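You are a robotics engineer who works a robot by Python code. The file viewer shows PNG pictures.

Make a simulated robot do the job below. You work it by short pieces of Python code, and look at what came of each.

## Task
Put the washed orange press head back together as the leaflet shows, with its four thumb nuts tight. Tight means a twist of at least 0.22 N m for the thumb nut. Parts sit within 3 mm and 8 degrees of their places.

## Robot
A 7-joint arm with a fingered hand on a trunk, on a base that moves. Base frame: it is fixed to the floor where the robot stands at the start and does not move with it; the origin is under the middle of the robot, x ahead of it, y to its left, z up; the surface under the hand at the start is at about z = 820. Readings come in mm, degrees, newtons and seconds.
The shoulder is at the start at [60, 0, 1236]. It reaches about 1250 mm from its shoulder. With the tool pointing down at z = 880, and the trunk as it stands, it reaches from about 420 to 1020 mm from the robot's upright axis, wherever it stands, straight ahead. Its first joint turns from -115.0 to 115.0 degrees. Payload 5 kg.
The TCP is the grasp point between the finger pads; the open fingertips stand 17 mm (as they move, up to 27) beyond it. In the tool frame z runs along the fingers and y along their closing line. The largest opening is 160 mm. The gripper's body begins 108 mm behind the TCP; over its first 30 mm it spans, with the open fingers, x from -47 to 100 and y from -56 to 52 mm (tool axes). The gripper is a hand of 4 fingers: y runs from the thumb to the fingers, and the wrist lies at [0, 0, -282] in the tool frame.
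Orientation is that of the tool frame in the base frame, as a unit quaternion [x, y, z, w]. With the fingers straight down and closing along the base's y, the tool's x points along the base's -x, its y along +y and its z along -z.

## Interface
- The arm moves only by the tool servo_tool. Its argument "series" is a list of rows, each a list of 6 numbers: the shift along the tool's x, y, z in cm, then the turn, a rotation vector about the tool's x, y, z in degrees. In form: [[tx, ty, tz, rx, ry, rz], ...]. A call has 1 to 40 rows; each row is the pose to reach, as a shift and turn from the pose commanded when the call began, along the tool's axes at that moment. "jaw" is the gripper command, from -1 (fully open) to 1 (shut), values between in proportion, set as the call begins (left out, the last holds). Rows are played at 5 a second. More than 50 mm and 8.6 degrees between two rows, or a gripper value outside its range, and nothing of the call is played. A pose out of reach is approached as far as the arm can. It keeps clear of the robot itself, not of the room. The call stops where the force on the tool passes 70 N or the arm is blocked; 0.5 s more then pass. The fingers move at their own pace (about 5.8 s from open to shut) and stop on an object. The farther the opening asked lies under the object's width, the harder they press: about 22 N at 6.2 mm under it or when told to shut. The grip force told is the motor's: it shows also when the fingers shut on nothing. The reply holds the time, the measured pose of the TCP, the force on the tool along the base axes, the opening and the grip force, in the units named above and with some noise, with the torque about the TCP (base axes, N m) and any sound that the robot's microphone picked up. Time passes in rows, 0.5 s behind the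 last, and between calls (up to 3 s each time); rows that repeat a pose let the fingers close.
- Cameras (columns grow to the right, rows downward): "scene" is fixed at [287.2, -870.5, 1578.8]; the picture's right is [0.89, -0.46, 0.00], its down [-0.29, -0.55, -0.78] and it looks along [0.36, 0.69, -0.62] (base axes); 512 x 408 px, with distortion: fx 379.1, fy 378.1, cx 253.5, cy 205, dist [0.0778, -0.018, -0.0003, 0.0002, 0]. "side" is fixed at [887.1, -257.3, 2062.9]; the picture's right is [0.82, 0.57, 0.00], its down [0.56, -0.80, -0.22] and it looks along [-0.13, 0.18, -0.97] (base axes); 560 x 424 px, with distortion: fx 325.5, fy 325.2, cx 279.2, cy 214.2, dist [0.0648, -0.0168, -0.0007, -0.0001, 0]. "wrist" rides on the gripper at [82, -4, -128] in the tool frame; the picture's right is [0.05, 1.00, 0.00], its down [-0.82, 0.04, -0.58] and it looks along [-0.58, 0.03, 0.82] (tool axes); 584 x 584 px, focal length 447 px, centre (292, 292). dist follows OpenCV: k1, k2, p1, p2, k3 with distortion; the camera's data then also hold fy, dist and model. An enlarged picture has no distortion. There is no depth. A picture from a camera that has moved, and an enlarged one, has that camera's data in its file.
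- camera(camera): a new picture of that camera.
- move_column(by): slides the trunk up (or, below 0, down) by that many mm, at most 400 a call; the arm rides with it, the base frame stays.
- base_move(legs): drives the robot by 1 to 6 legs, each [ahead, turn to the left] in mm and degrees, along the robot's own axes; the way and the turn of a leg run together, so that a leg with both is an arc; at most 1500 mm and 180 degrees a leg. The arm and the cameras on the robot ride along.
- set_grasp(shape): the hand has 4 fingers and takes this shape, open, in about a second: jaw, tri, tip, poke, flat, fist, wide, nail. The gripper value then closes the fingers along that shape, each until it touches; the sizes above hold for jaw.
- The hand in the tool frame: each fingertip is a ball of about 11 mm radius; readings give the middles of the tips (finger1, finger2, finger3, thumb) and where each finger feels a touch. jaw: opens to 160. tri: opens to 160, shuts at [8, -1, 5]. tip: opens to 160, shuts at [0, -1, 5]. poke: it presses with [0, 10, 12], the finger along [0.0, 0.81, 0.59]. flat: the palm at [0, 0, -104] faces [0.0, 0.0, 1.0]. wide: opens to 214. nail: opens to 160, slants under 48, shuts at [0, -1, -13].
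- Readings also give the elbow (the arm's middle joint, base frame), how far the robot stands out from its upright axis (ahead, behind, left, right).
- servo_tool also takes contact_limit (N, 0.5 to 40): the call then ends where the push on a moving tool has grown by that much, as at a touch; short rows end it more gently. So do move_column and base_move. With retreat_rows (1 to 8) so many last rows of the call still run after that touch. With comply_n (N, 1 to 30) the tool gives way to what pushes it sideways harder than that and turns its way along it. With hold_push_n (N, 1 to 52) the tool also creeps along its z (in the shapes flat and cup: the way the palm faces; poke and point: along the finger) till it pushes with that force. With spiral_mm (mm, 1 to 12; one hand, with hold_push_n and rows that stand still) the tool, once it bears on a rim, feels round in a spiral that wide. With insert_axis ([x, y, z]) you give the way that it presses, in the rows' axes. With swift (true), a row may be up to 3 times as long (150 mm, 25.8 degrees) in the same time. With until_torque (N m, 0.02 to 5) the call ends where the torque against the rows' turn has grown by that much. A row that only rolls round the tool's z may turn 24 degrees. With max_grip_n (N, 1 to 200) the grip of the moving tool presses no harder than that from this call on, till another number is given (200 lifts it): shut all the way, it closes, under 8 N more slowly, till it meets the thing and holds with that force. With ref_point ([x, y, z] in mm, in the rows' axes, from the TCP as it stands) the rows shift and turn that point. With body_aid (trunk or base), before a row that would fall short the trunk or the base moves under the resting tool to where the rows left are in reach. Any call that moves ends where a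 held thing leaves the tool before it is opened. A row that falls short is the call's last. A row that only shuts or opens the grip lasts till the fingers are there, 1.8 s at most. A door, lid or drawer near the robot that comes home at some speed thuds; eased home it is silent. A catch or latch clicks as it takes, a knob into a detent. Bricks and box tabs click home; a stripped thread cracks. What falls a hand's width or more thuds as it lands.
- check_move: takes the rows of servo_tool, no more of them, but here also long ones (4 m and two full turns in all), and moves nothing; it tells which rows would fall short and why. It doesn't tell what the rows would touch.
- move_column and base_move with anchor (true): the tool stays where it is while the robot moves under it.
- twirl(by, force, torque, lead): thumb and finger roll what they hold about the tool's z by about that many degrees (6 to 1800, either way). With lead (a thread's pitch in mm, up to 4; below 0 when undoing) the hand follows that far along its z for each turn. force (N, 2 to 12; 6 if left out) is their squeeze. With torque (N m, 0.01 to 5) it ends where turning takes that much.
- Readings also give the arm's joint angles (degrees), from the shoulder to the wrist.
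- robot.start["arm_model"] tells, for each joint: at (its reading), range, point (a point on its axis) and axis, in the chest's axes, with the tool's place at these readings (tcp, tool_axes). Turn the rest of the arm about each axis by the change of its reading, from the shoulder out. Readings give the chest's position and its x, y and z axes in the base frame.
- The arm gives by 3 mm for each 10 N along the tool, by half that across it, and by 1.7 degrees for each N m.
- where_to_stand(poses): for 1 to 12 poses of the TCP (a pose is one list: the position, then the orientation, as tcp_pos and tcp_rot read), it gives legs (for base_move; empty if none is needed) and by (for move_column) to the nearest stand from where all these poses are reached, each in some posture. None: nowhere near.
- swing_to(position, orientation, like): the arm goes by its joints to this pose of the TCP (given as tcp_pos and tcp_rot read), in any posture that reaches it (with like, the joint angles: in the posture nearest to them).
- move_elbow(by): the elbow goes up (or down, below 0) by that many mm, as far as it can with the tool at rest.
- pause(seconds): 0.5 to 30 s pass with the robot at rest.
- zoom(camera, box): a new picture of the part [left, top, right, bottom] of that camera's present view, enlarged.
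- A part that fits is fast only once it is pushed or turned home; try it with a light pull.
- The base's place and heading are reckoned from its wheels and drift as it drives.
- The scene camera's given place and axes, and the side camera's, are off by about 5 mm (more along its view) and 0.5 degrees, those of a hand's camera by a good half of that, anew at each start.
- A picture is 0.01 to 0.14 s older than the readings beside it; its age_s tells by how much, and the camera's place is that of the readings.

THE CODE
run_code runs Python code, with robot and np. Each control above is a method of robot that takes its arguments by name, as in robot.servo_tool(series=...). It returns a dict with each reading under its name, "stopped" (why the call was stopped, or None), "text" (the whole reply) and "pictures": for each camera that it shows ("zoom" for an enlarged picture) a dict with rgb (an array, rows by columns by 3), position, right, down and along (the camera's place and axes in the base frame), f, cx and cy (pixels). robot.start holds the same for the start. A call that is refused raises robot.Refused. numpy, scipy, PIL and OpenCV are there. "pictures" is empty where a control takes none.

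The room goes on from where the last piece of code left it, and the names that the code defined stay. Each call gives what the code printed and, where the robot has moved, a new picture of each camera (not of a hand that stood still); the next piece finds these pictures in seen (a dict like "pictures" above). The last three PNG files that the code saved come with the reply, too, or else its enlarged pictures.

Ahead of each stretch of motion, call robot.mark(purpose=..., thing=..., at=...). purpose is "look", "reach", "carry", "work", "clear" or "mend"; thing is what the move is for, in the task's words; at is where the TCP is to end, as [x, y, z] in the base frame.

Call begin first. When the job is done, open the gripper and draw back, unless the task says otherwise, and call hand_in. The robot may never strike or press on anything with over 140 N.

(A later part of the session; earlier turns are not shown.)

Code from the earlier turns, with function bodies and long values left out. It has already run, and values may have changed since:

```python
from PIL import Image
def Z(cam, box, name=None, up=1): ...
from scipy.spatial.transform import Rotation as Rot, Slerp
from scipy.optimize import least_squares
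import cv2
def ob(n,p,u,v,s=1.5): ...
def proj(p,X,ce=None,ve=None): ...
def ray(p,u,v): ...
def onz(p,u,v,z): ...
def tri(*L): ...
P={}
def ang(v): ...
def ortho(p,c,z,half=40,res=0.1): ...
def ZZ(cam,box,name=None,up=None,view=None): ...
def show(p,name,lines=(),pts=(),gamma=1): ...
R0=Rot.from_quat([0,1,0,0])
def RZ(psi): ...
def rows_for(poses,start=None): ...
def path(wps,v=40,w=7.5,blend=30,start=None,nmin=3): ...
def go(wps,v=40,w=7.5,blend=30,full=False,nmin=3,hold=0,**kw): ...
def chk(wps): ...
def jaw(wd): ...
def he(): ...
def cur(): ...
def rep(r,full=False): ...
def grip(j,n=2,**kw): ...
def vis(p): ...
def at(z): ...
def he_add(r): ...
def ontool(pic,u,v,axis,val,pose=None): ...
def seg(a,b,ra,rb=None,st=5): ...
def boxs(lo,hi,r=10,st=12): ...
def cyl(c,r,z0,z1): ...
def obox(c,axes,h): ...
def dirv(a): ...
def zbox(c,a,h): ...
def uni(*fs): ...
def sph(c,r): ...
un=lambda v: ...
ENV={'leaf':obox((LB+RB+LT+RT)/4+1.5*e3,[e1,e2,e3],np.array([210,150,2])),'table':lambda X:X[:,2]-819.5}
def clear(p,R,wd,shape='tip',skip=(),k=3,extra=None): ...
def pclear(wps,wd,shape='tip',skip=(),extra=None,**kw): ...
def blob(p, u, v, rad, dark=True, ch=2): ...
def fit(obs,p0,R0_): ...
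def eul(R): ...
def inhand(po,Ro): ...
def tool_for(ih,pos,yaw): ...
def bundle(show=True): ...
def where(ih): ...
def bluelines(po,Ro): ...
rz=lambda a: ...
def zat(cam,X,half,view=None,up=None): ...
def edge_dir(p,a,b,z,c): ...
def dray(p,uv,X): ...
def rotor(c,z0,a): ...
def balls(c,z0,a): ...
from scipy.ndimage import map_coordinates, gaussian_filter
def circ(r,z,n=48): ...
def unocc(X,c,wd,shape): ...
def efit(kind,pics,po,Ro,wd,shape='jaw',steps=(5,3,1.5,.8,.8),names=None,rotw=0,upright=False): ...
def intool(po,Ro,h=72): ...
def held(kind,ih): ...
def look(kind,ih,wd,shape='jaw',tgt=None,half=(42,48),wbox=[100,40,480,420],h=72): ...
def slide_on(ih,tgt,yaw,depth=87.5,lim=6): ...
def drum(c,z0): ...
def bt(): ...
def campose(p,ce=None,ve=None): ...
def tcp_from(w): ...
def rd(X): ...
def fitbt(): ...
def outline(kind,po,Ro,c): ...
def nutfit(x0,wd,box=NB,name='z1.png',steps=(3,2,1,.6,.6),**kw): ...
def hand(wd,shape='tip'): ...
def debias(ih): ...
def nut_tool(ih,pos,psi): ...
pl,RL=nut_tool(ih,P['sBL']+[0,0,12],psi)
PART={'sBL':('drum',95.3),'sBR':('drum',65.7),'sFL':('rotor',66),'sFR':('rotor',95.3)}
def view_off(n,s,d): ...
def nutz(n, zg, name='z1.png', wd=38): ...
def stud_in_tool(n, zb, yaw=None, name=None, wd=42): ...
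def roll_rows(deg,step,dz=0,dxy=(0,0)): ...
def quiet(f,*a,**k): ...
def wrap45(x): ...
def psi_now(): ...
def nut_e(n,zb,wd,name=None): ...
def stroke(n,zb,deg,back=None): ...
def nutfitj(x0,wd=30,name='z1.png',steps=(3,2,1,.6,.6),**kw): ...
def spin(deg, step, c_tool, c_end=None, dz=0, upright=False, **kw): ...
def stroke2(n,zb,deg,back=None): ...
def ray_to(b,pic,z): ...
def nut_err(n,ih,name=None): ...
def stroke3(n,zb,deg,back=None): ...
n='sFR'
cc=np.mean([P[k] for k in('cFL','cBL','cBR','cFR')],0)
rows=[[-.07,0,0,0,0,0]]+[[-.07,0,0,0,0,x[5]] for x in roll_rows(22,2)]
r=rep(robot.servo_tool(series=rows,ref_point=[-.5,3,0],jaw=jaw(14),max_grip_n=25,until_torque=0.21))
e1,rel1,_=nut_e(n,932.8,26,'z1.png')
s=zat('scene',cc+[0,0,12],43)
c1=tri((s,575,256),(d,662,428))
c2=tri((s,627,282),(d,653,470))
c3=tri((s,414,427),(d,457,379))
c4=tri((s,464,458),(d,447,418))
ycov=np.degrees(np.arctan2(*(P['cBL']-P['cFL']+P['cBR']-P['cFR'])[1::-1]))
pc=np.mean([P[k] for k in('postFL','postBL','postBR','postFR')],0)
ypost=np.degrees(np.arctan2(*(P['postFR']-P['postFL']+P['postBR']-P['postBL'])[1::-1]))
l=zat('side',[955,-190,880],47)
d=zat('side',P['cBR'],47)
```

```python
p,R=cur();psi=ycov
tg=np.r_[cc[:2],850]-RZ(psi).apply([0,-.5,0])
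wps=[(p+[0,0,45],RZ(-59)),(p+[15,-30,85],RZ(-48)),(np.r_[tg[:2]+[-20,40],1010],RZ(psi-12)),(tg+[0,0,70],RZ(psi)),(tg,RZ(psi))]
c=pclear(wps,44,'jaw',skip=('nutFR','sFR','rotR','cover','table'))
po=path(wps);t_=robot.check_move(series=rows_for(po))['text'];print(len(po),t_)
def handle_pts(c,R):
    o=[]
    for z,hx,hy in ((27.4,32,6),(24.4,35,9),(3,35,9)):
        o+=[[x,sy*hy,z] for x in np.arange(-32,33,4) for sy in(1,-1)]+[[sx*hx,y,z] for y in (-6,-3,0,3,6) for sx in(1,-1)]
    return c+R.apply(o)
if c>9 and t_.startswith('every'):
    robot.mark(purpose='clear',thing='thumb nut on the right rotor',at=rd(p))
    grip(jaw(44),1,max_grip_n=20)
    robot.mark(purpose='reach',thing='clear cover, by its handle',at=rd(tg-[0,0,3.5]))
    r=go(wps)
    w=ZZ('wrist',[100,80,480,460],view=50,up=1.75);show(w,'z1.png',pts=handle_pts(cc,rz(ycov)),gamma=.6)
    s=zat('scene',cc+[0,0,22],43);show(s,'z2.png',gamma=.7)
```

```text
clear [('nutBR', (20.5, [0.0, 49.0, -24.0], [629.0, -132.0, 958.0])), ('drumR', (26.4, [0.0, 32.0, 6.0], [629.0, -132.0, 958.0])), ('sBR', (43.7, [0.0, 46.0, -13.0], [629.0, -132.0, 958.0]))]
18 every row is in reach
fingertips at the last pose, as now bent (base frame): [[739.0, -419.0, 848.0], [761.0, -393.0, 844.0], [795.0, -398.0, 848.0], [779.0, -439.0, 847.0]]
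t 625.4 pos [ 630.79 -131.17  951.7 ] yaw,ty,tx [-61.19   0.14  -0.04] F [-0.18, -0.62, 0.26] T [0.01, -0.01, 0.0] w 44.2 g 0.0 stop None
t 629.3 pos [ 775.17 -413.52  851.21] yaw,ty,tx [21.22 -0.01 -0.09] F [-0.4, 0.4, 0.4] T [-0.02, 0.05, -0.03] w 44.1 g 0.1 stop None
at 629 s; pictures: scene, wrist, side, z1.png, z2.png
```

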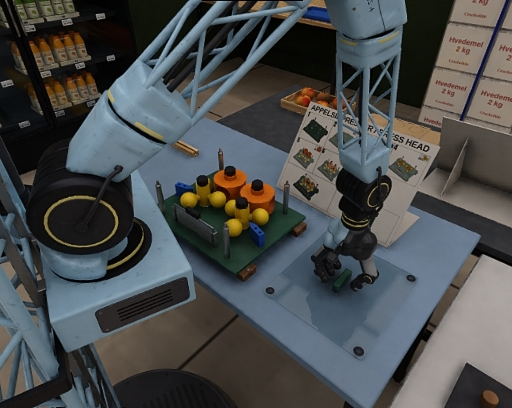

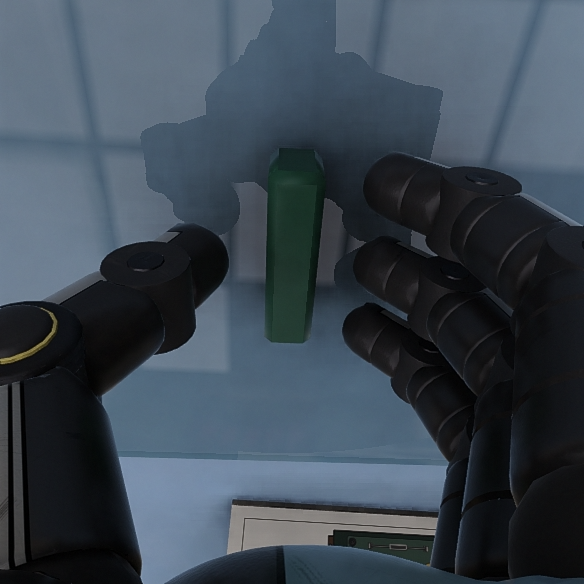

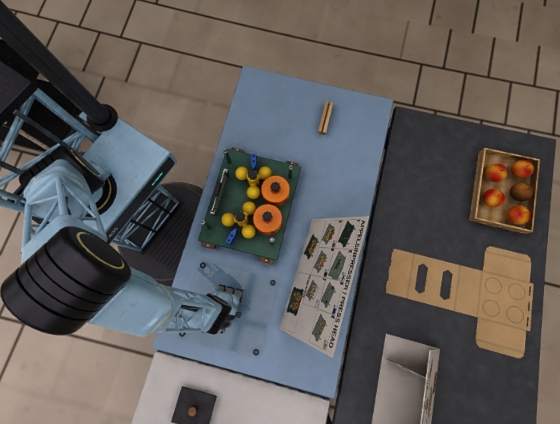

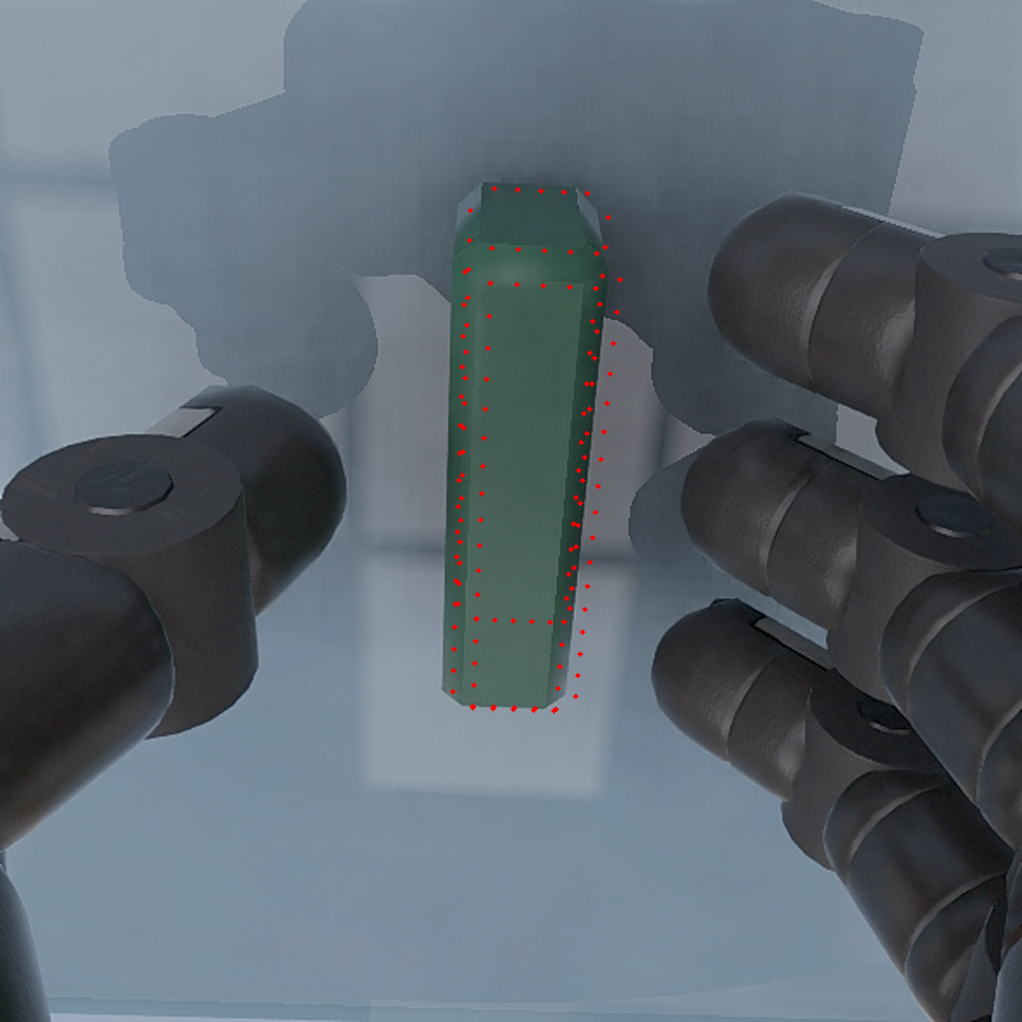

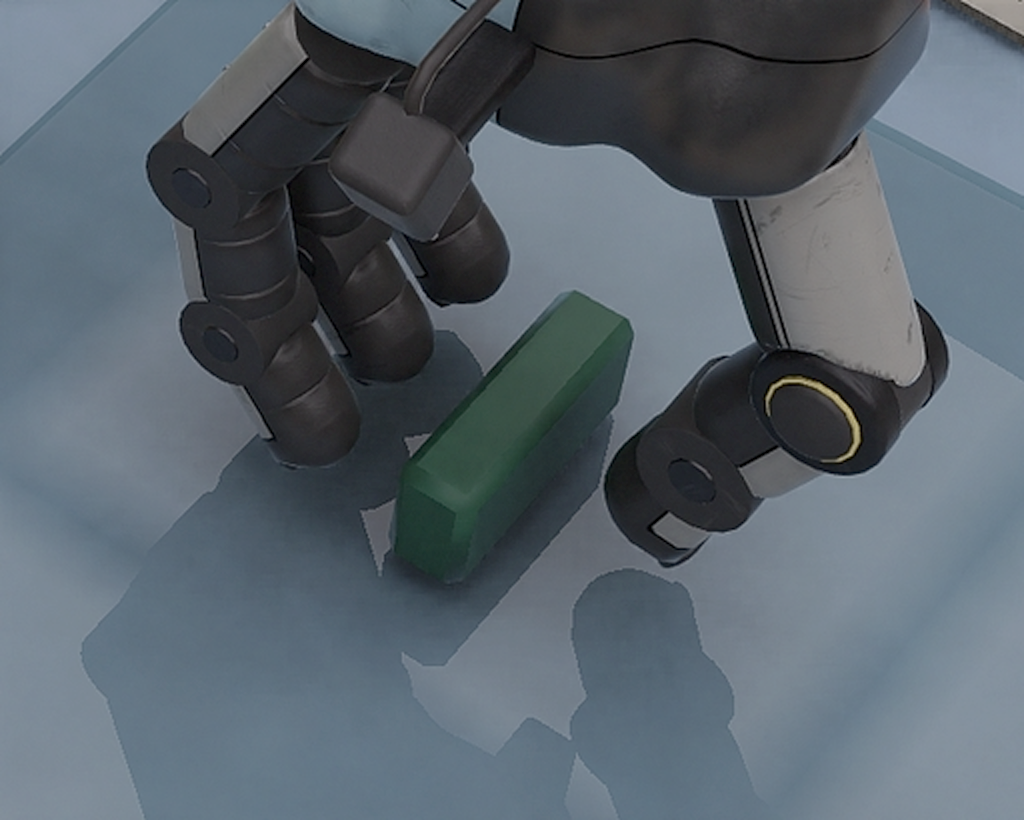

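```python
r=rep(robot.servo_tool(series=[[0,.02,.15],[0.03,.05,.35]]+[[.04,.06,.45]]*5,jaw=jaw(9),max_grip_n=14));print(r['fingertips'])
RL={'FL':[-135,122,0],'BL':[135,122,0],'BR':[135,-122,0],'FR':[-135,-122,0]}
def ring_px(p,X,R,rng=8):
    # centre of a ring in picture p, searched round X in the ring's plane; gives a 3D point in that plane and a score
    im=gaussian_filter(np.sqrt(p['rgb'].astype(float)).mean(2),.7);t=np.arange(0,6.283,.1);U=R.apply(np.c_[np.cos(t),np.sin(t),0*t]);ex,ey=R.apply([1,0,0]),R.apply([0,1,0])
    def sc(x,h):
        C=X+ex*x[0]+ey*x[1];f=lambda r_:map_coordinates(im,(proj(p,C+r_*U)/p['up']-.5).T[::-1],order=1,mode='nearest')
        return np.clip(f(11+h)-f(11-h),-1,2.5).mean()
    best=max(((sc((a,b),1.3),a,b) for a in np.arange(-rng,rng+.1,1) for b in np.arange(-rng,rng+.1,1)))
    best=max(((sc((best[1]+a,best[2]+b),.5),best[1]+a,best[2]+b) for a in np.arange(-1.5,1.51,.15) for b in np.arange(-1.5,1.51,.15)))
    return X+ex*best[1]+ey*best[2],best[0]
def cover_fit(c,R,rng=8,name='z1.png',minsc=.45,extra=None,skip=()):
    obs=[];tiles=[]
    for cam,half in(('scene',43),('side',47)):
        row=[]
        for k,l in RL.items():
            X=c+R.apply(l);p=zat(cam,X,half);Y,v=ring_px(p,X,R,rng);uv=proj(p,Y)/p['up']
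            use=v>minsc and (cam,k) not in skip
            if use: obs.append((p,np.array(l,float),uv,p['f']/np.linalg.norm(Y-campose(p)[0]),cam+k))
            M=np.array([[2.5,0,140-2.5*(uv[0]-.5)],[0,2.5,120-2.5*(uv[1]-.5)]]);t=cv2.warpAffine(((p['rgb']/255.)**.7*255).astype(np.uint8),M,(280,280),flags=cv2.INTER_CUBIC)
            for a_ in np.arange(0,6.28,.52):
                q=(proj(p,Y+11*R.apply([np.cos(a_),np.sin(a_),0]))/p['up']-uv)*2.5+[140,120];cv2.circle(t,(int(round(q[0])),int(round(q[1]))),1,(255,0,0) if use else (255,255,0),-1)
            cv2.putText(t,'%s %.2f'%(k,v),(4,16),0,.5,(255,255,255));row.append(t)
        tiles.append(np.hstack(row))
    if name: Image.fromarray(np.vstack(tiles)).save(name)
    f=lambda x:np.concatenate([(proj(p,c+x[:3]+(Rot.from_rotvec(x[3:])*R).apply(l))/p['up']-uv)/sc for p,l,uv,sc,k in obs]+[x[:3]*.01,x[3:]*1.])
    so=least_squares(f,np.zeros(6),loss='soft_l1',f_scale=.4,x_scale=[1,1,1,.01,.01,.01])
    c2,R2=c+so.x[:3],Rot.from_rotvec(so.x[3:])*R
    print('cover',c2,eul(R2),{o[4]:round(float(np.hypot(*so.fun[2*i:2*i+2])),2) for i,o in enumerate(obs)})
    return c2,R2
from PIL import Image
cv_=cover_fit(cc,rz(ycov))
```

```text
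Traceback (most recent call last):
  File "code116", line 1, in <module>
    r=rep(robot.servo_tool(series=[[0,.02,.15],[0.03,.05,.35]]+[[.04,.06,.45]]*5,jaw=jaw(9),max_grip_n=14));print(r['fingertips'])
          ~~~~~~~~~~~~~~~~^^^^^^^^^^^^^^^^^^^^^^^^^^^^^^^^^^^^^^^^^^^^^^^^^^^^^^^^^^^^^^^^^^^^^^^^^^^^^^^^
Refused: a row must be a list of 6 entries
at 629 s; pictures: none, as the robot has not moved
```

```python
r=rep(robot.servo_tool(series=[x+[0,0,0] for x in [[0,.02,.15],[0.03,.05,.35]]+[[.04,.06,.45]]*5],jaw=jaw(9),max_grip_n=14));print(r['fingertips'])
RL={'FL':[-135,122,0],'BL':[135,122,0],'BR':[135,-122,0],'FR':[-135,-122,0]}
def ring_px(p,X,R,rng=8):
    # centre of a ring in picture p, searched round X in the ring's plane; gives a 3D point in that plane and a score
    im=gaussian_filter(np.sqrt(p['rgb'].astype(float)).mean(2),.7);t=np.arange(0,6.283,.1);U=R.apply(np.c_[np.cos(t),np.sin(t),0*t]);ex,ey=R.apply([1,0,0]),R.apply([0,1,0])
    def sc(x,h):
        C=X+ex*x[0]+ey*x[1];f=lambda r_:map_coordinates(im,(proj(p,C+r_*U)/p['up']-.5).T[::-1],order=1,mode='nearest')
        return np.clip(f(11+h)-f(11-h),-1,2.5).mean()
    best=max(((sc((a,b),1.3),a,b) for a in np.arange(-rng,rng+.1,1) for b in np.arange(-rng,rng+.1,1)))
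    best=max(((sc((best[1]+a,best[2]+b),.5),best[1]+a,best[2]+b) for a in np.arange(-1.5,1.51,.15) for b in np.arange(-1.5,1.51,.15)))
    return X+ex*best[1]+ey*best[2],best[0]
def cover_fit(c,R,rng=8,name='z1.png',minsc=.45,extra=None,skip=()):
    obs=[];tiles=[]
    for cam,half in(('scene',43),('side',47)):
        row=[]
        for k,l in RL.items():
            X=c+R.apply(l);p=zat(cam,X,half);Y,v=ring_px(p,X,R,rng);uv=proj(p,Y)/p['up']
            use=v>minsc and (cam,k) not in skip
            if use: obs.append((p,np.array(l,float),uv,p['f']/np.linalg.norm(Y-campose(p)[0]),cam+k))
            M=np.array([[2.5,0,140-2.5*(uv[0]-.5)],[0,2.5,120-2.5*(uv[1]-.5)]]);t=cv2.warpAffine(((p['rgb']/255.)**.7*255).astype(np.uint8),M,(280,280),flags=cv2.INTER_CUBIC)
            for a_ in np.arange(0,6.28,.52):
                q=(proj(p,Y+11*R.apply([np.cos(a_),np.sin(a_),0]))/p['up']-uv)*2.5+[140,120];cv2.circle(t,(int(round(q[0])),int(round(q[1]))),1,(255,0,0) if use else (255,255,0),-1)
            cv2.putText(t,'%s %.2f'%(k,v),(4,16),0,.5,(255,255,255));row.append(t)
        tiles.append(np.hstack(row))
    if name: Image.fromarray(np.vstack(tiles)).save(name)
    f=lambda x:np.concatenate([(proj(p,c+x[:3]+(Rot.from_rotvec(x[3:])*R).apply(l))/p['up']-uv)/sc for p,l,uv,sc,k in obs]+[x[:3]*.01,x[3:]*1.])
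    so=least_squares(f,np.zeros(6),loss='soft_l1',f_scale=.4,x_scale=[1,1,1,.01,.01,.01])
    c2,R2=c+so.x[:3],Rot.from_rotvec(so.x[3:])*R
    print('cover',c2,eul(R2),{o[4]:round(float(np.hypot(*so.fun[2*i:2*i+2])),2) for i,o in enumerate(obs)})
    return c2,R2
from PIL import Image
cv_=cover_fit(cc,rz(ycov))
```

```text
t 630.7 pos [ 774.95 -410.97  846.48] yaw,ty,tx [21.27  0.07  0.04] F [0.33, -0.43, -0.27] T [0.03, -0.02, -0.05] w 16.6 g 13.8 stop None
   touch [[30.0, 10.2, 6.0], [-0.4, 9.4, 6.3], [-30.0, 10.1, 5.7], [0.9, -8.2, 3.3]]
[[29.8, 17.8, 6.1], [0.1, 18.2, 6.2], [-30.7, 18.0, 5.9], [0.5, -17.7, 3.5]]
cover [ 774.41 -411.2   825.11] [21.26  0.01 -0.03] {'sceneFL': 0.28, 'sceneBR': 0.23, 'sceneFR': 0.14, 'sideFL': 0.11, 'sideBL': 0.34, 'sideBR': 0.33, 'sideFR': 0.5}
at 631 s; pictures: scene, wrist, side, z1.png
```

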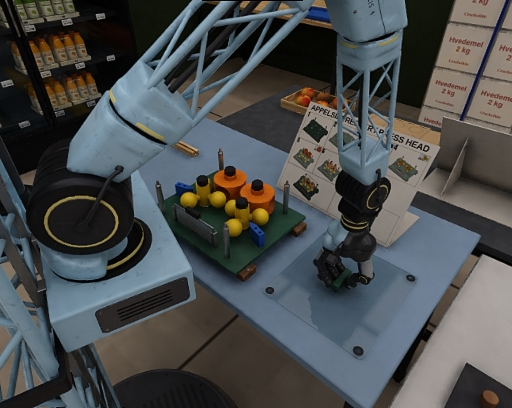

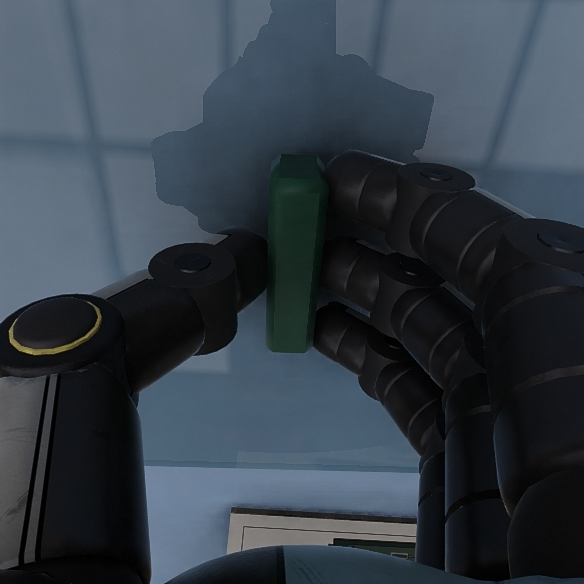

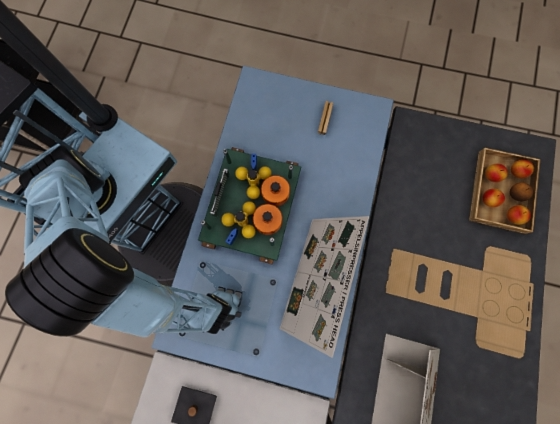

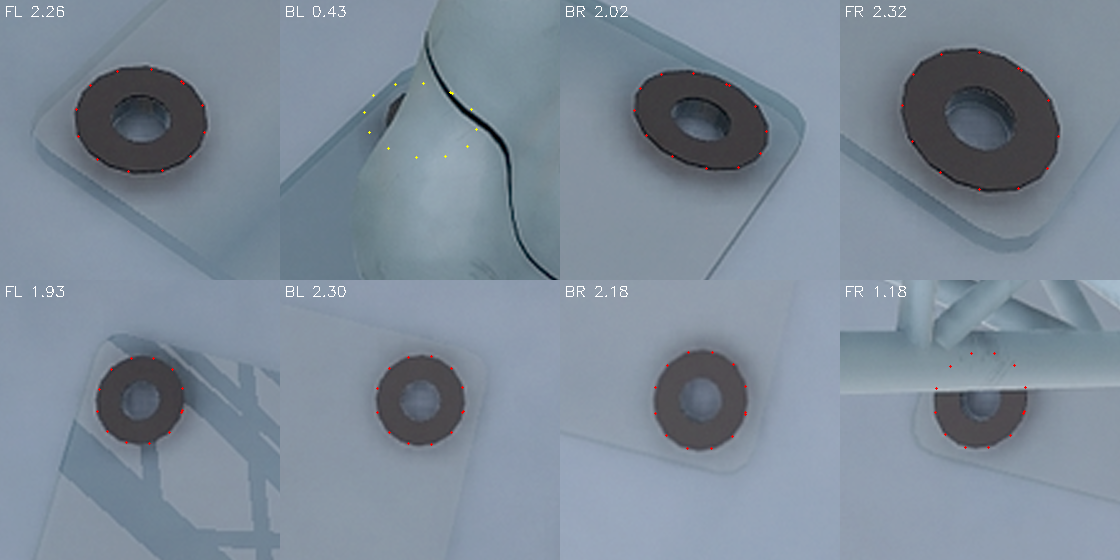

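```python
del ENV['cover']
ihc=inhand(*cv_)
p,R=cur()
robot.mark(purpose='carry',thing='clear cover onto the four posts',at=rd(np.r_[pc[:2],986.5]))
r=go([(p+[0,0,110],R)],v=22)
cv_=cover_fit(*where(ihc),rng=14,minsc=.9);ihc=inhand(*cv_);print(ihc[0],eul(ihc[1]*R0))
```

```text
t 632.8 pos [ 775.01 -412.07  955.24] yaw,ty,tx [21.18  0.06 -0.05] F [0.4, 0.3, -4.0] T [0.01, -0.01, -0.02] w 16.6 g 14.0 stop None
   touch [[30.1, 10.8, 5.6], [0.0, 9.6, 6.2], [-29.9, 10.6, 4.5], [0.1, -7.9, 4.0]]
cover [ 774.59 -410.76  934.31] [21.39 -0.66 -1.21] {'sceneFL': 0.19, 'sceneBR': 0.18, 'sceneFR': 0.13, 'sideFL': 0.08, 'sideBL': 0.54, 'sideBR': 0.62, 'sideFR': 0.28}
[-0.11  1.39 20.93] [-0.21 -0.25  1.34]
at 633 s; pictures: scene, wrist, side, z1.png
```

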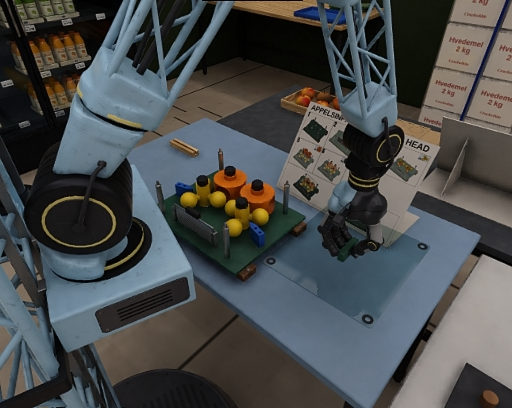

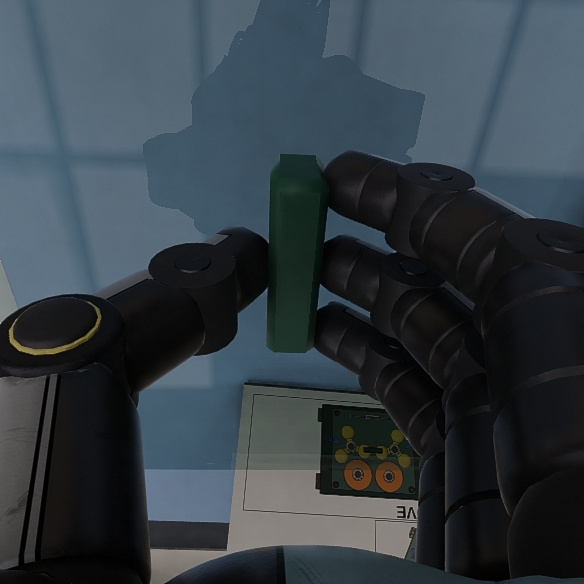

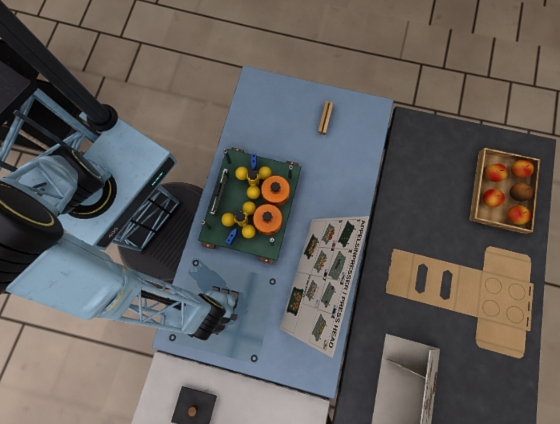

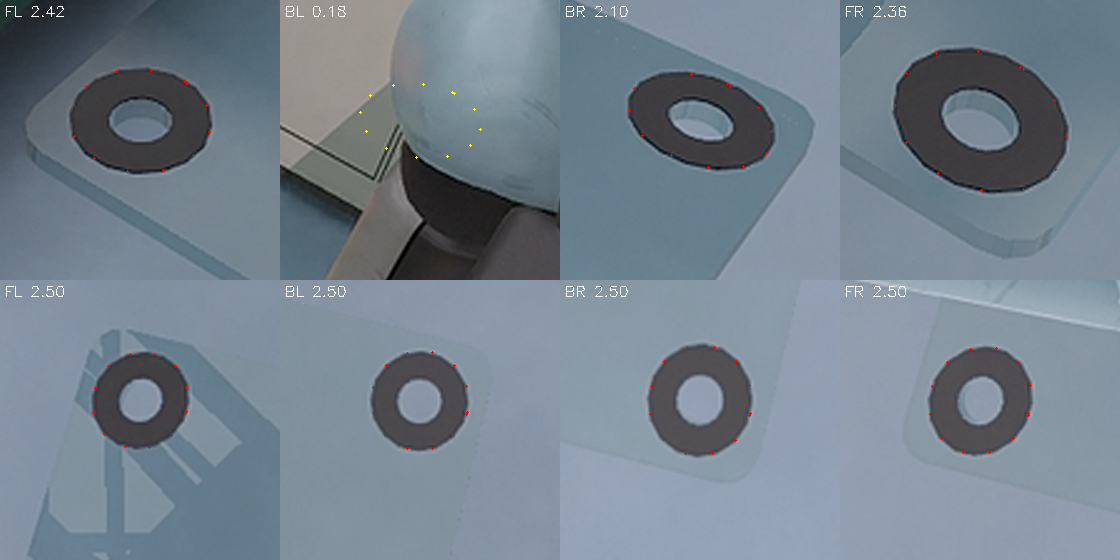

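```python
def cover_tool(ih,pos,Rw):
    R=Rw*ih[1].inv();return np.array(pos,float)-R.apply(ih[0]),R
Rw=rz(ypost)
tp,tR=cover_tool(ihc,pc+[0,0,4+12],Rw)
G=np.array([[x,y,-2] for x in np.linspace(-150,150,31) for y in np.linspace(-137,137,29)]);ex=np.c_[ihc[0]+ihc[1].apply(G),np.full(len(G),3)]
p,R=cur()
wps=[(p+[-4,3,85],RZ(10)),(np.r_[p[0]-30,p[1]+60,1052],RZ(-8)),(np.r_[tp[0]+6,tp[1]-14,1050],tR),(tp+[0,0,22],tR),(tp,tR)]
c=pclear(wps,17,'jaw',extra=ex,v=28)
po=path(wps,28,5.5);t_=robot.check_move(series=rows_for(po))['text'];print(len(po),t_)
f=dict(seen['side']);f.update(cam='side',up=1);print('trunk corners',onz(f,176,161,1130),onz(f,97,247,1130),'cover min x',min((q+Q.apply(ex[:,:3]))[:,0].min() for q,Q in po))
if c>8 and t_.startswith('every'):
    r=go(wps,v=28,w=5.5)
    cv_=cover_fit(*where(ihc),rng=10,minsc=.7);ihc=inhand(*cv_);print(ihc[0],eul(ihc[1]*R0),cv_[0]-pc,eul(cv_[1]*Rw.inv()))
```

```text
clear [('postBR', (13.0, [-130.0, 119.0, 25.0], [612.0, -53.0, 1013.0])), ('postBL', (13.0, [140.0, 118.0, 26.0], [612.0, -53.0, 1013.0])), ('postFL', (13.0, [139.0, -126.0, 21.0], [612.0, -53.0, 1013.0]))]
23 every row is in reach
fingertips at the last pose, as now bent (base frame): [[616.0, -23.0, 1008.0], [627.0, -51.0, 1008.0], [637.0, -79.0, 1007.0], [593.0, -64.0, 1010.0]]
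trunk corners [ 413.75 -124.09 1130.  ] [ 394.16 -457.93 1130.  ] cover min x 432.4733592586356
t 637.6 pos [ 609.13  -51.21 1012.33] yaw,ty,tx [-69.55  -1.19   0.86] F [-0.2, -0.3, -3.6] T [-0.02, -0.02, -0.01] w 16.6 g 14.1 stop None
   touch [[30.0, 8.9, 5.2], [0.8, 10.1, 6.1], [-30.1, 10.3, 6.3], [0.1, -7.7, 4.0]]
cover [611.09 -50.73 991.66] [-68.99   0.02   0.49] {'sceneFL': 0.31, 'sceneBL': 0.18, 'sceneFR': 0.05, 'sideFL': 0.41, 'sideBL': 0.15, 'sideBR': 0.17}
[-0.37  1.5  20.72] [-0.57  0.08  1.26] [-2.22  1.62 15.62] [0.52 0.02 0.49]
at 638 s; pictures: scene, wrist, side, z1.png
```

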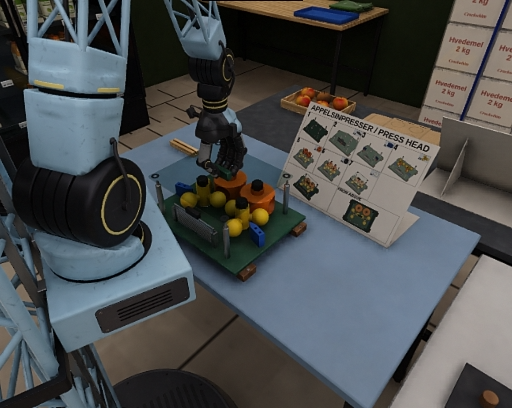

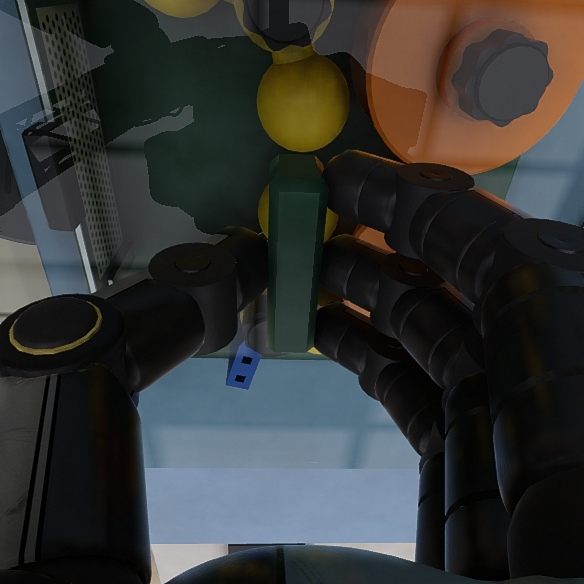

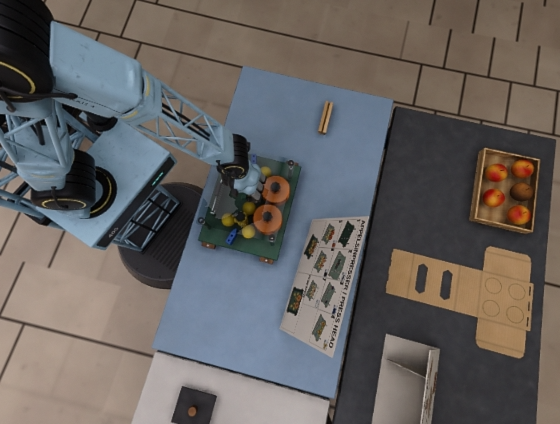

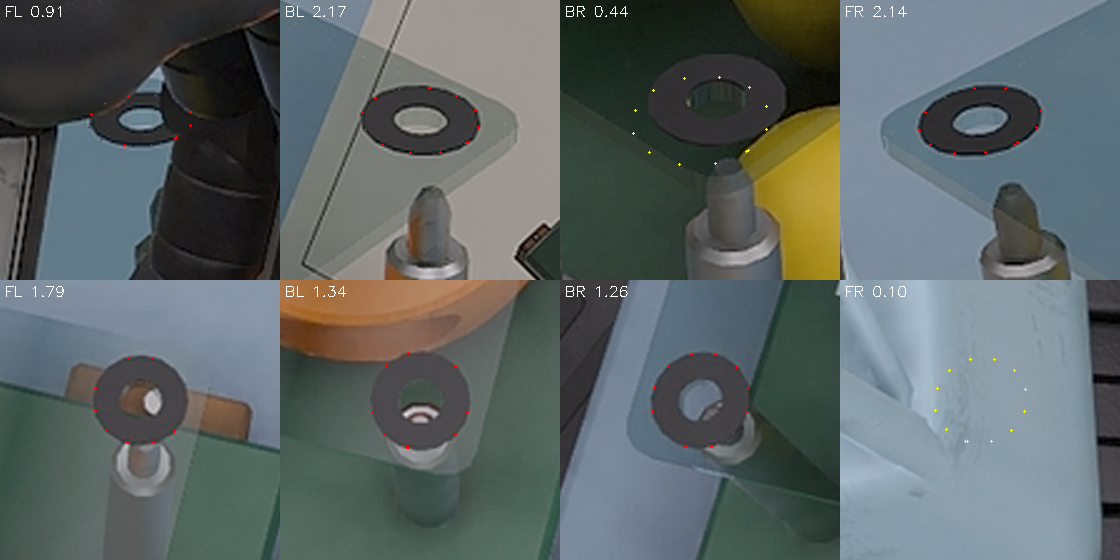

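```python
tp,tR=cover_tool(ihc,pc+[0,0,4+2.5],Rw)
r=go([(tp,tR)],v=4,nmin=3)
cv_=cover_fit(*where(ihc),rng=5,minsc=.7,name='z2.png');ihc=inhand(*cv_);e=cv_[0]-pc;er=eul(cv_[1]*Rw.inv());print(e,er)
if np.linalg.norm(e[:2])<2.2 and np.abs(er).max()<.7:
    t1,R1=cover_tool(ihc,pc+[0,0,min(e[2]-1,4.5)],Rw)
    t2,_=cover_tool(ihc,pc+[0,0,4-15-2],Rw)
    r=go([(t1,R1),(t2,R1)],v=1.5,blend=.5,contact_limit=3.5)
    cv_=cover_fit(*where(ihc),rng=5,minsc=.6);print(cv_[0]-pc,eul(cv_[1]*Rw.inv()))
```

```text
t 639.1 pos [ 612.92  -53.67 1003.76] yaw,ty,tx [-70.01  -1.01   0.36] F [0.5, -0.3, -3.6] T [-0.05, -0.01, -0.04] w 16.6 g 14.3 stop None
   touch [[29.7, 9.6, 5.0], [-0.5, 10.5, 6.0], [-29.2, 10.3, 6.8], [0.4, -8.2, 4.1]]
cover [613.39 -52.17 983.8 ] [-69.56   0.19   0.2 ] {'sceneFL': 0.02, 'sceneBL': 0.12, 'sceneFR': 0.25, 'sideFL': 0.29, 'sideBL': 0.26, 'sideBR': 0.2}
[0.08 0.18 7.77] [-0.05  0.19  0.2 ]
t 642.4 pos [611.76 -53.1  987.51] yaw,ty,tx [-70.02  -1.43   0.21] F [-0.2, -0.4, -1.8] T [-0.01, 0.01, -0.01] w 16.6 g 13.9 stop stopped in row 14: the force on the tool changed by as much as was asked; the commanded pose now lies on the row's line, as far along as the tool got
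   touch [[30.2, 8.3, 5.1], [-0.3, 10.2, 6.3], [-29.6, 10.1, 5.9], [-0.2, -7.1, 4.1]]
   stopped in row 14 the force on the tool changed by as much as was asked; the commanded pose now lies on the row's line, as far along as the tool got
cover [613.21 -52.32 967.36] [-69.52  -0.01   0.09] {'sceneBL': 0.12, 'sceneBR': 0.4, 'sceneFR': 0.2, 'sideFL': 0.35, 'sideBL': 0.15, 'sideBR': 0.55}
[-0.1   0.03 -8.68] [-0.01 -0.01  0.09]
at 642 s; pictures: scene, wrist, side, z2.png, z1.png
```

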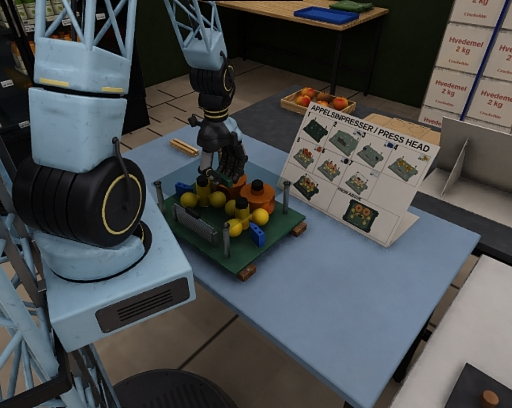

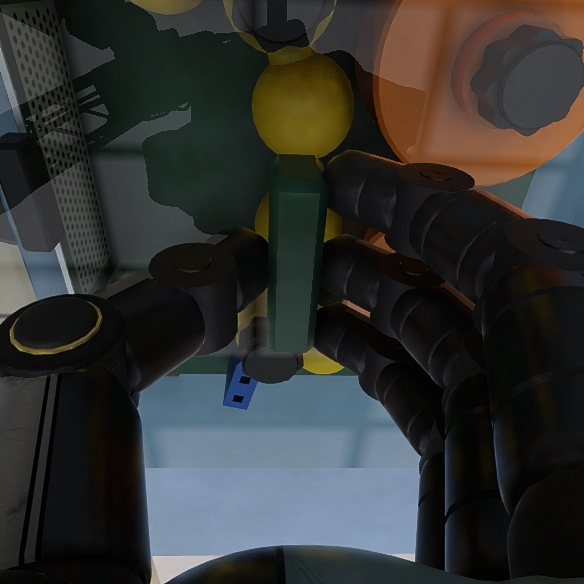

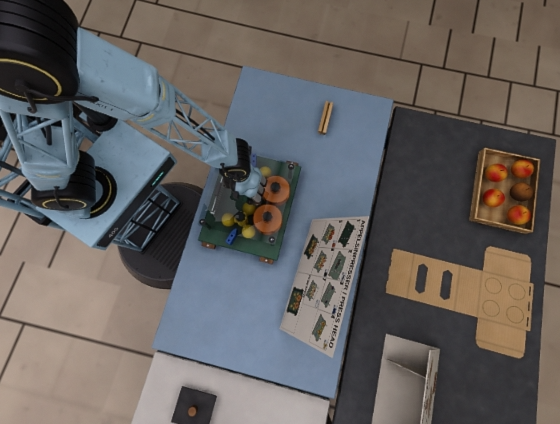

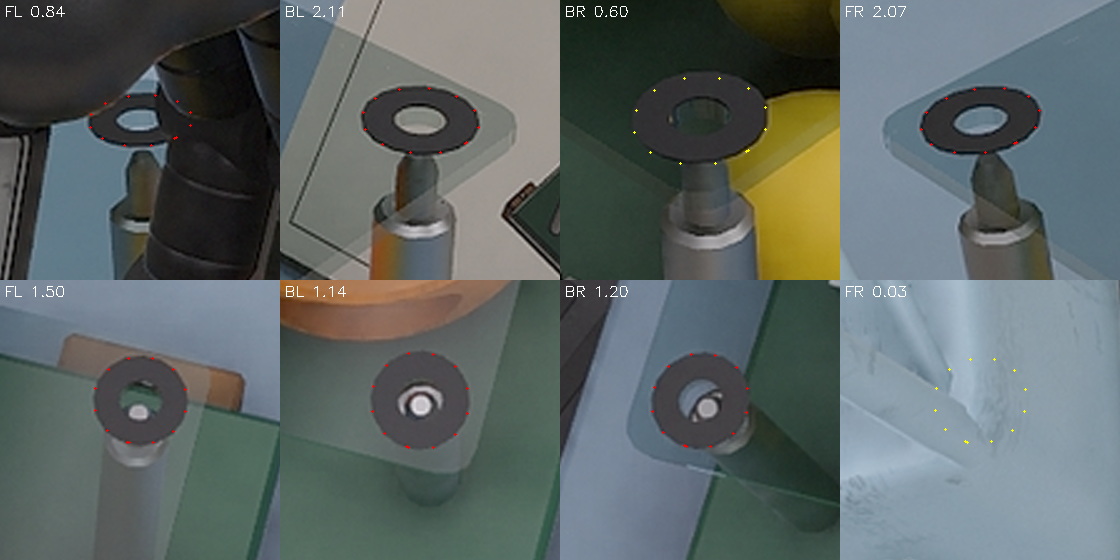

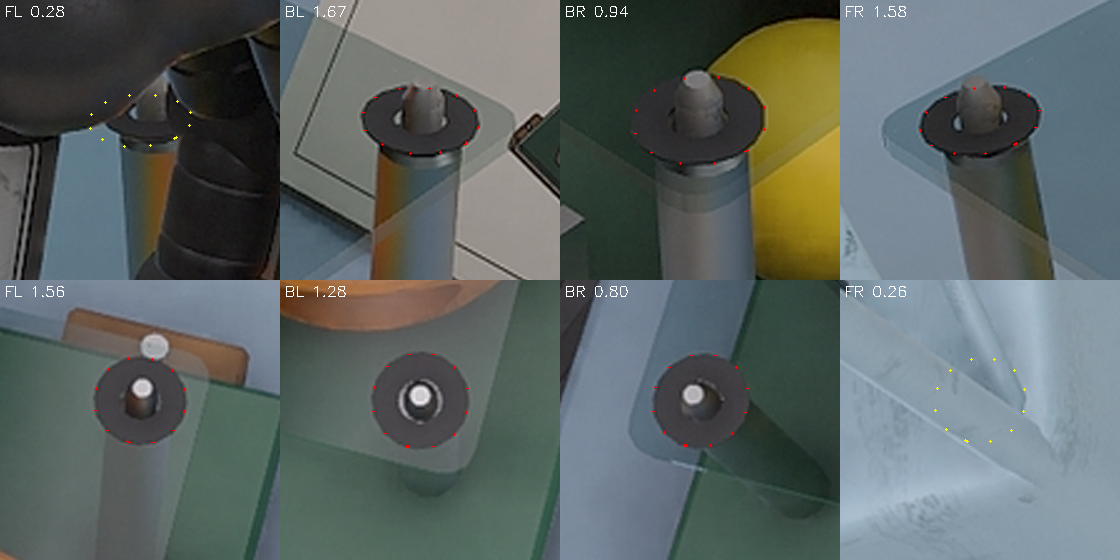

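```python
p,R=cur()
robot.mark(purpose='work',thing='clear cover: press home',at=rd(p-[0,0,2]))
r=go([(p-[0,0,3],R)],v=1.2,hold=2,contact_limit=9)
cv_=cover_fit(*cv_,rng=5,minsc=.6);print(cv_[0]-pc,eul(cv_[1]*Rw.inv()))
```

```text
t 644.1 pos [612.46 -52.45 988.38] yaw,ty,tx [-69.97  -1.4    0.22] F [-0.73, -0.61, 0.01] T [-0.01, 0.02, 0.01] w 16.6 g 14.3 stop None
   touch [[29.8, 9.3, 5.8], [0.6, 9.9, 6.0], [-29.7, 9.7, 6.0], [-0.4, -8.7, 3.8]]
cover [613.71 -53.14 967.37] [-69.52  -0.01   0.08] {'sceneBL': 0.07, 'sceneBR': 0.38, 'sceneFR': 0.15, 'sideFL': 0.37, 'sideBL': 0.14, 'sideBR': 0.58}
[ 0.39 -0.79 -8.66] [-0.01 -0.01  0.08]
at 644 s; pictures: scene, wrist, side, z1.png
```

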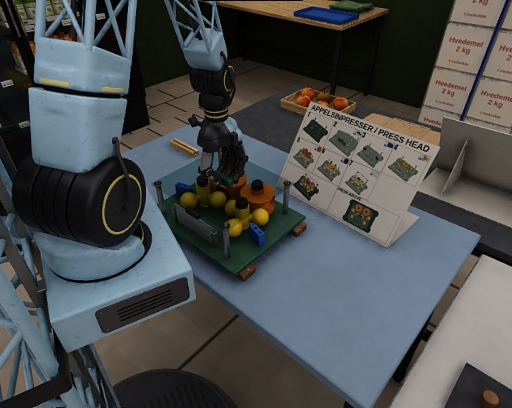

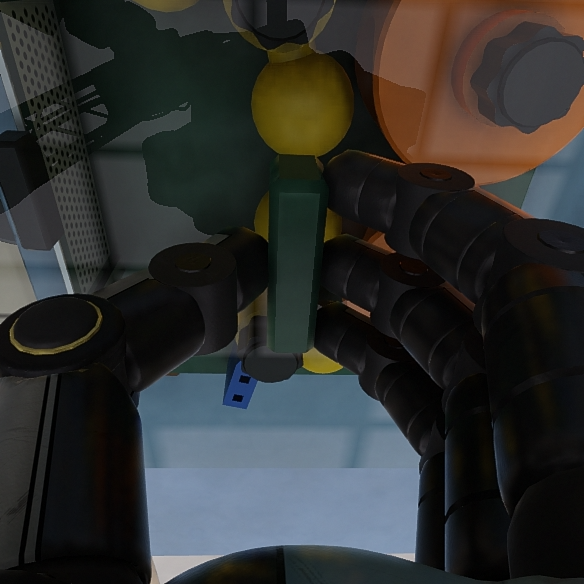

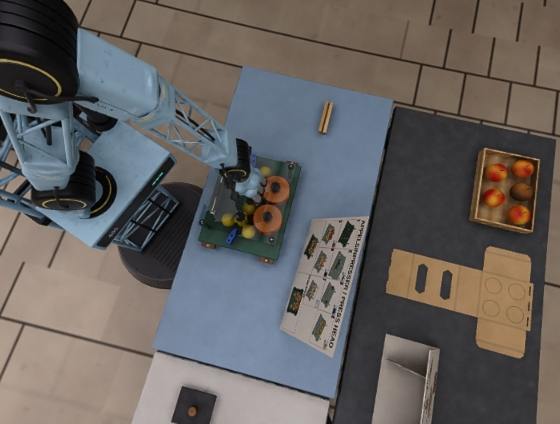

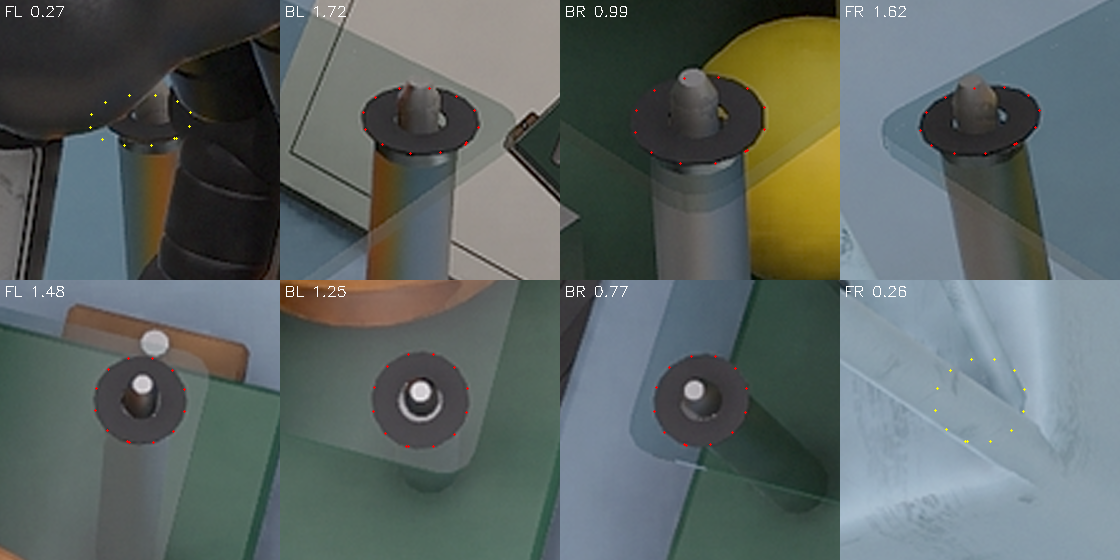

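```python
p,R=cur()
end=p+[0,0,170]
robot.mark(purpose='clear',thing='clear cover',at=rd(end))
grip(jaw(50),1,max_grip_n=20)
r=go([(end,RZ(psi_now()))],v=30,jaw=-1)
cv_=cover_fit(*cv_,rng=5,minsc=.6);print(cv_[0]-pc,eul(cv_[1]*Rw.inv()))
s=zat('scene',pc-[0,0,65],85);show(s,'z2.png',gamma=.65)
d=zat('side',pc-[0,0,65],85);show(d,'z3.png',gamma=.65)
for k_ in('sFL','sFR','sBL','sBR'):
    s=zat('scene',P[k_]-[0,0,35],45);d=zat('side',P[k_]-[0,0,35],47);print(k_)
    efit(PART[k_][0],[s,d],P[k_]-[0,0,87.3],rz(PART[k_][1]),100,'jaw',steps=(2.5,1.5,.8,.8),upright=True)
    quiet(lambda:0);z_=nutz(k_,933,name='tmp.jpg')
```

```text
t 646.5 pos [612.62 -52.13 988.28] yaw,ty,tx [-69.95  -1.42   0.23] F [-0.07, -0.36, -0.1] T [0.01, -0.01, 0.0] w 51.2 g 0.2 stop None
t 648.8 pos [ 610.6   -54.47 1157.06] yaw,ty,tx [-69.97   0.06  -0.19] F [0.1, -0.9, 0.5] T [0.02, 0.01, -0.02] w 159.7 g 0.1 stop None
cover [613.68 -52.96 967.26] [-69.51   0.01   0.05] {'sceneFL': 0.0, 'sceneBL': 0.08, 'sceneBR': 0.46, 'sceneFR': 0.17, 'sideFL': 0.33, 'sideBL': 0.09, 'sideBR': 0.48}
[ 0.37 -0.61 -8.77] [0.   0.01 0.05]
sFL
efit n [194, 26] med mm 0.17 pos [578.23  19.17 861.38] eul [66.07  0.19  0.01]
sFL nut bottom 933.5 gap to hub 0.63 yaw 9
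sFR
efit n [185, 210] med mm 0.16 pos [ 635.47 -129.74  860.86] eul [94.63  0.08  0.03]
sFR nut bottom 933.35 gap to hub 0.55 yaw 9
sBL
efit n [135, 159] med mm 0.19 pos [673.12  30.37 860.5 ] eul [96.38  0.04  0.03]
sBL nut bottom 933.8 gap to hub 1.07 yaw 30
sBR
efit n [172, 175] med mm 0.14 pos [712.51 -75.7  860.63] eul [66.73 -0.02 -0.02]
sBR nut bottom 933.5 gap to hub 0.72 yaw 33
at 649 s; pictures: scene, wrist, side, z1.png, z2.png, z3.png
```

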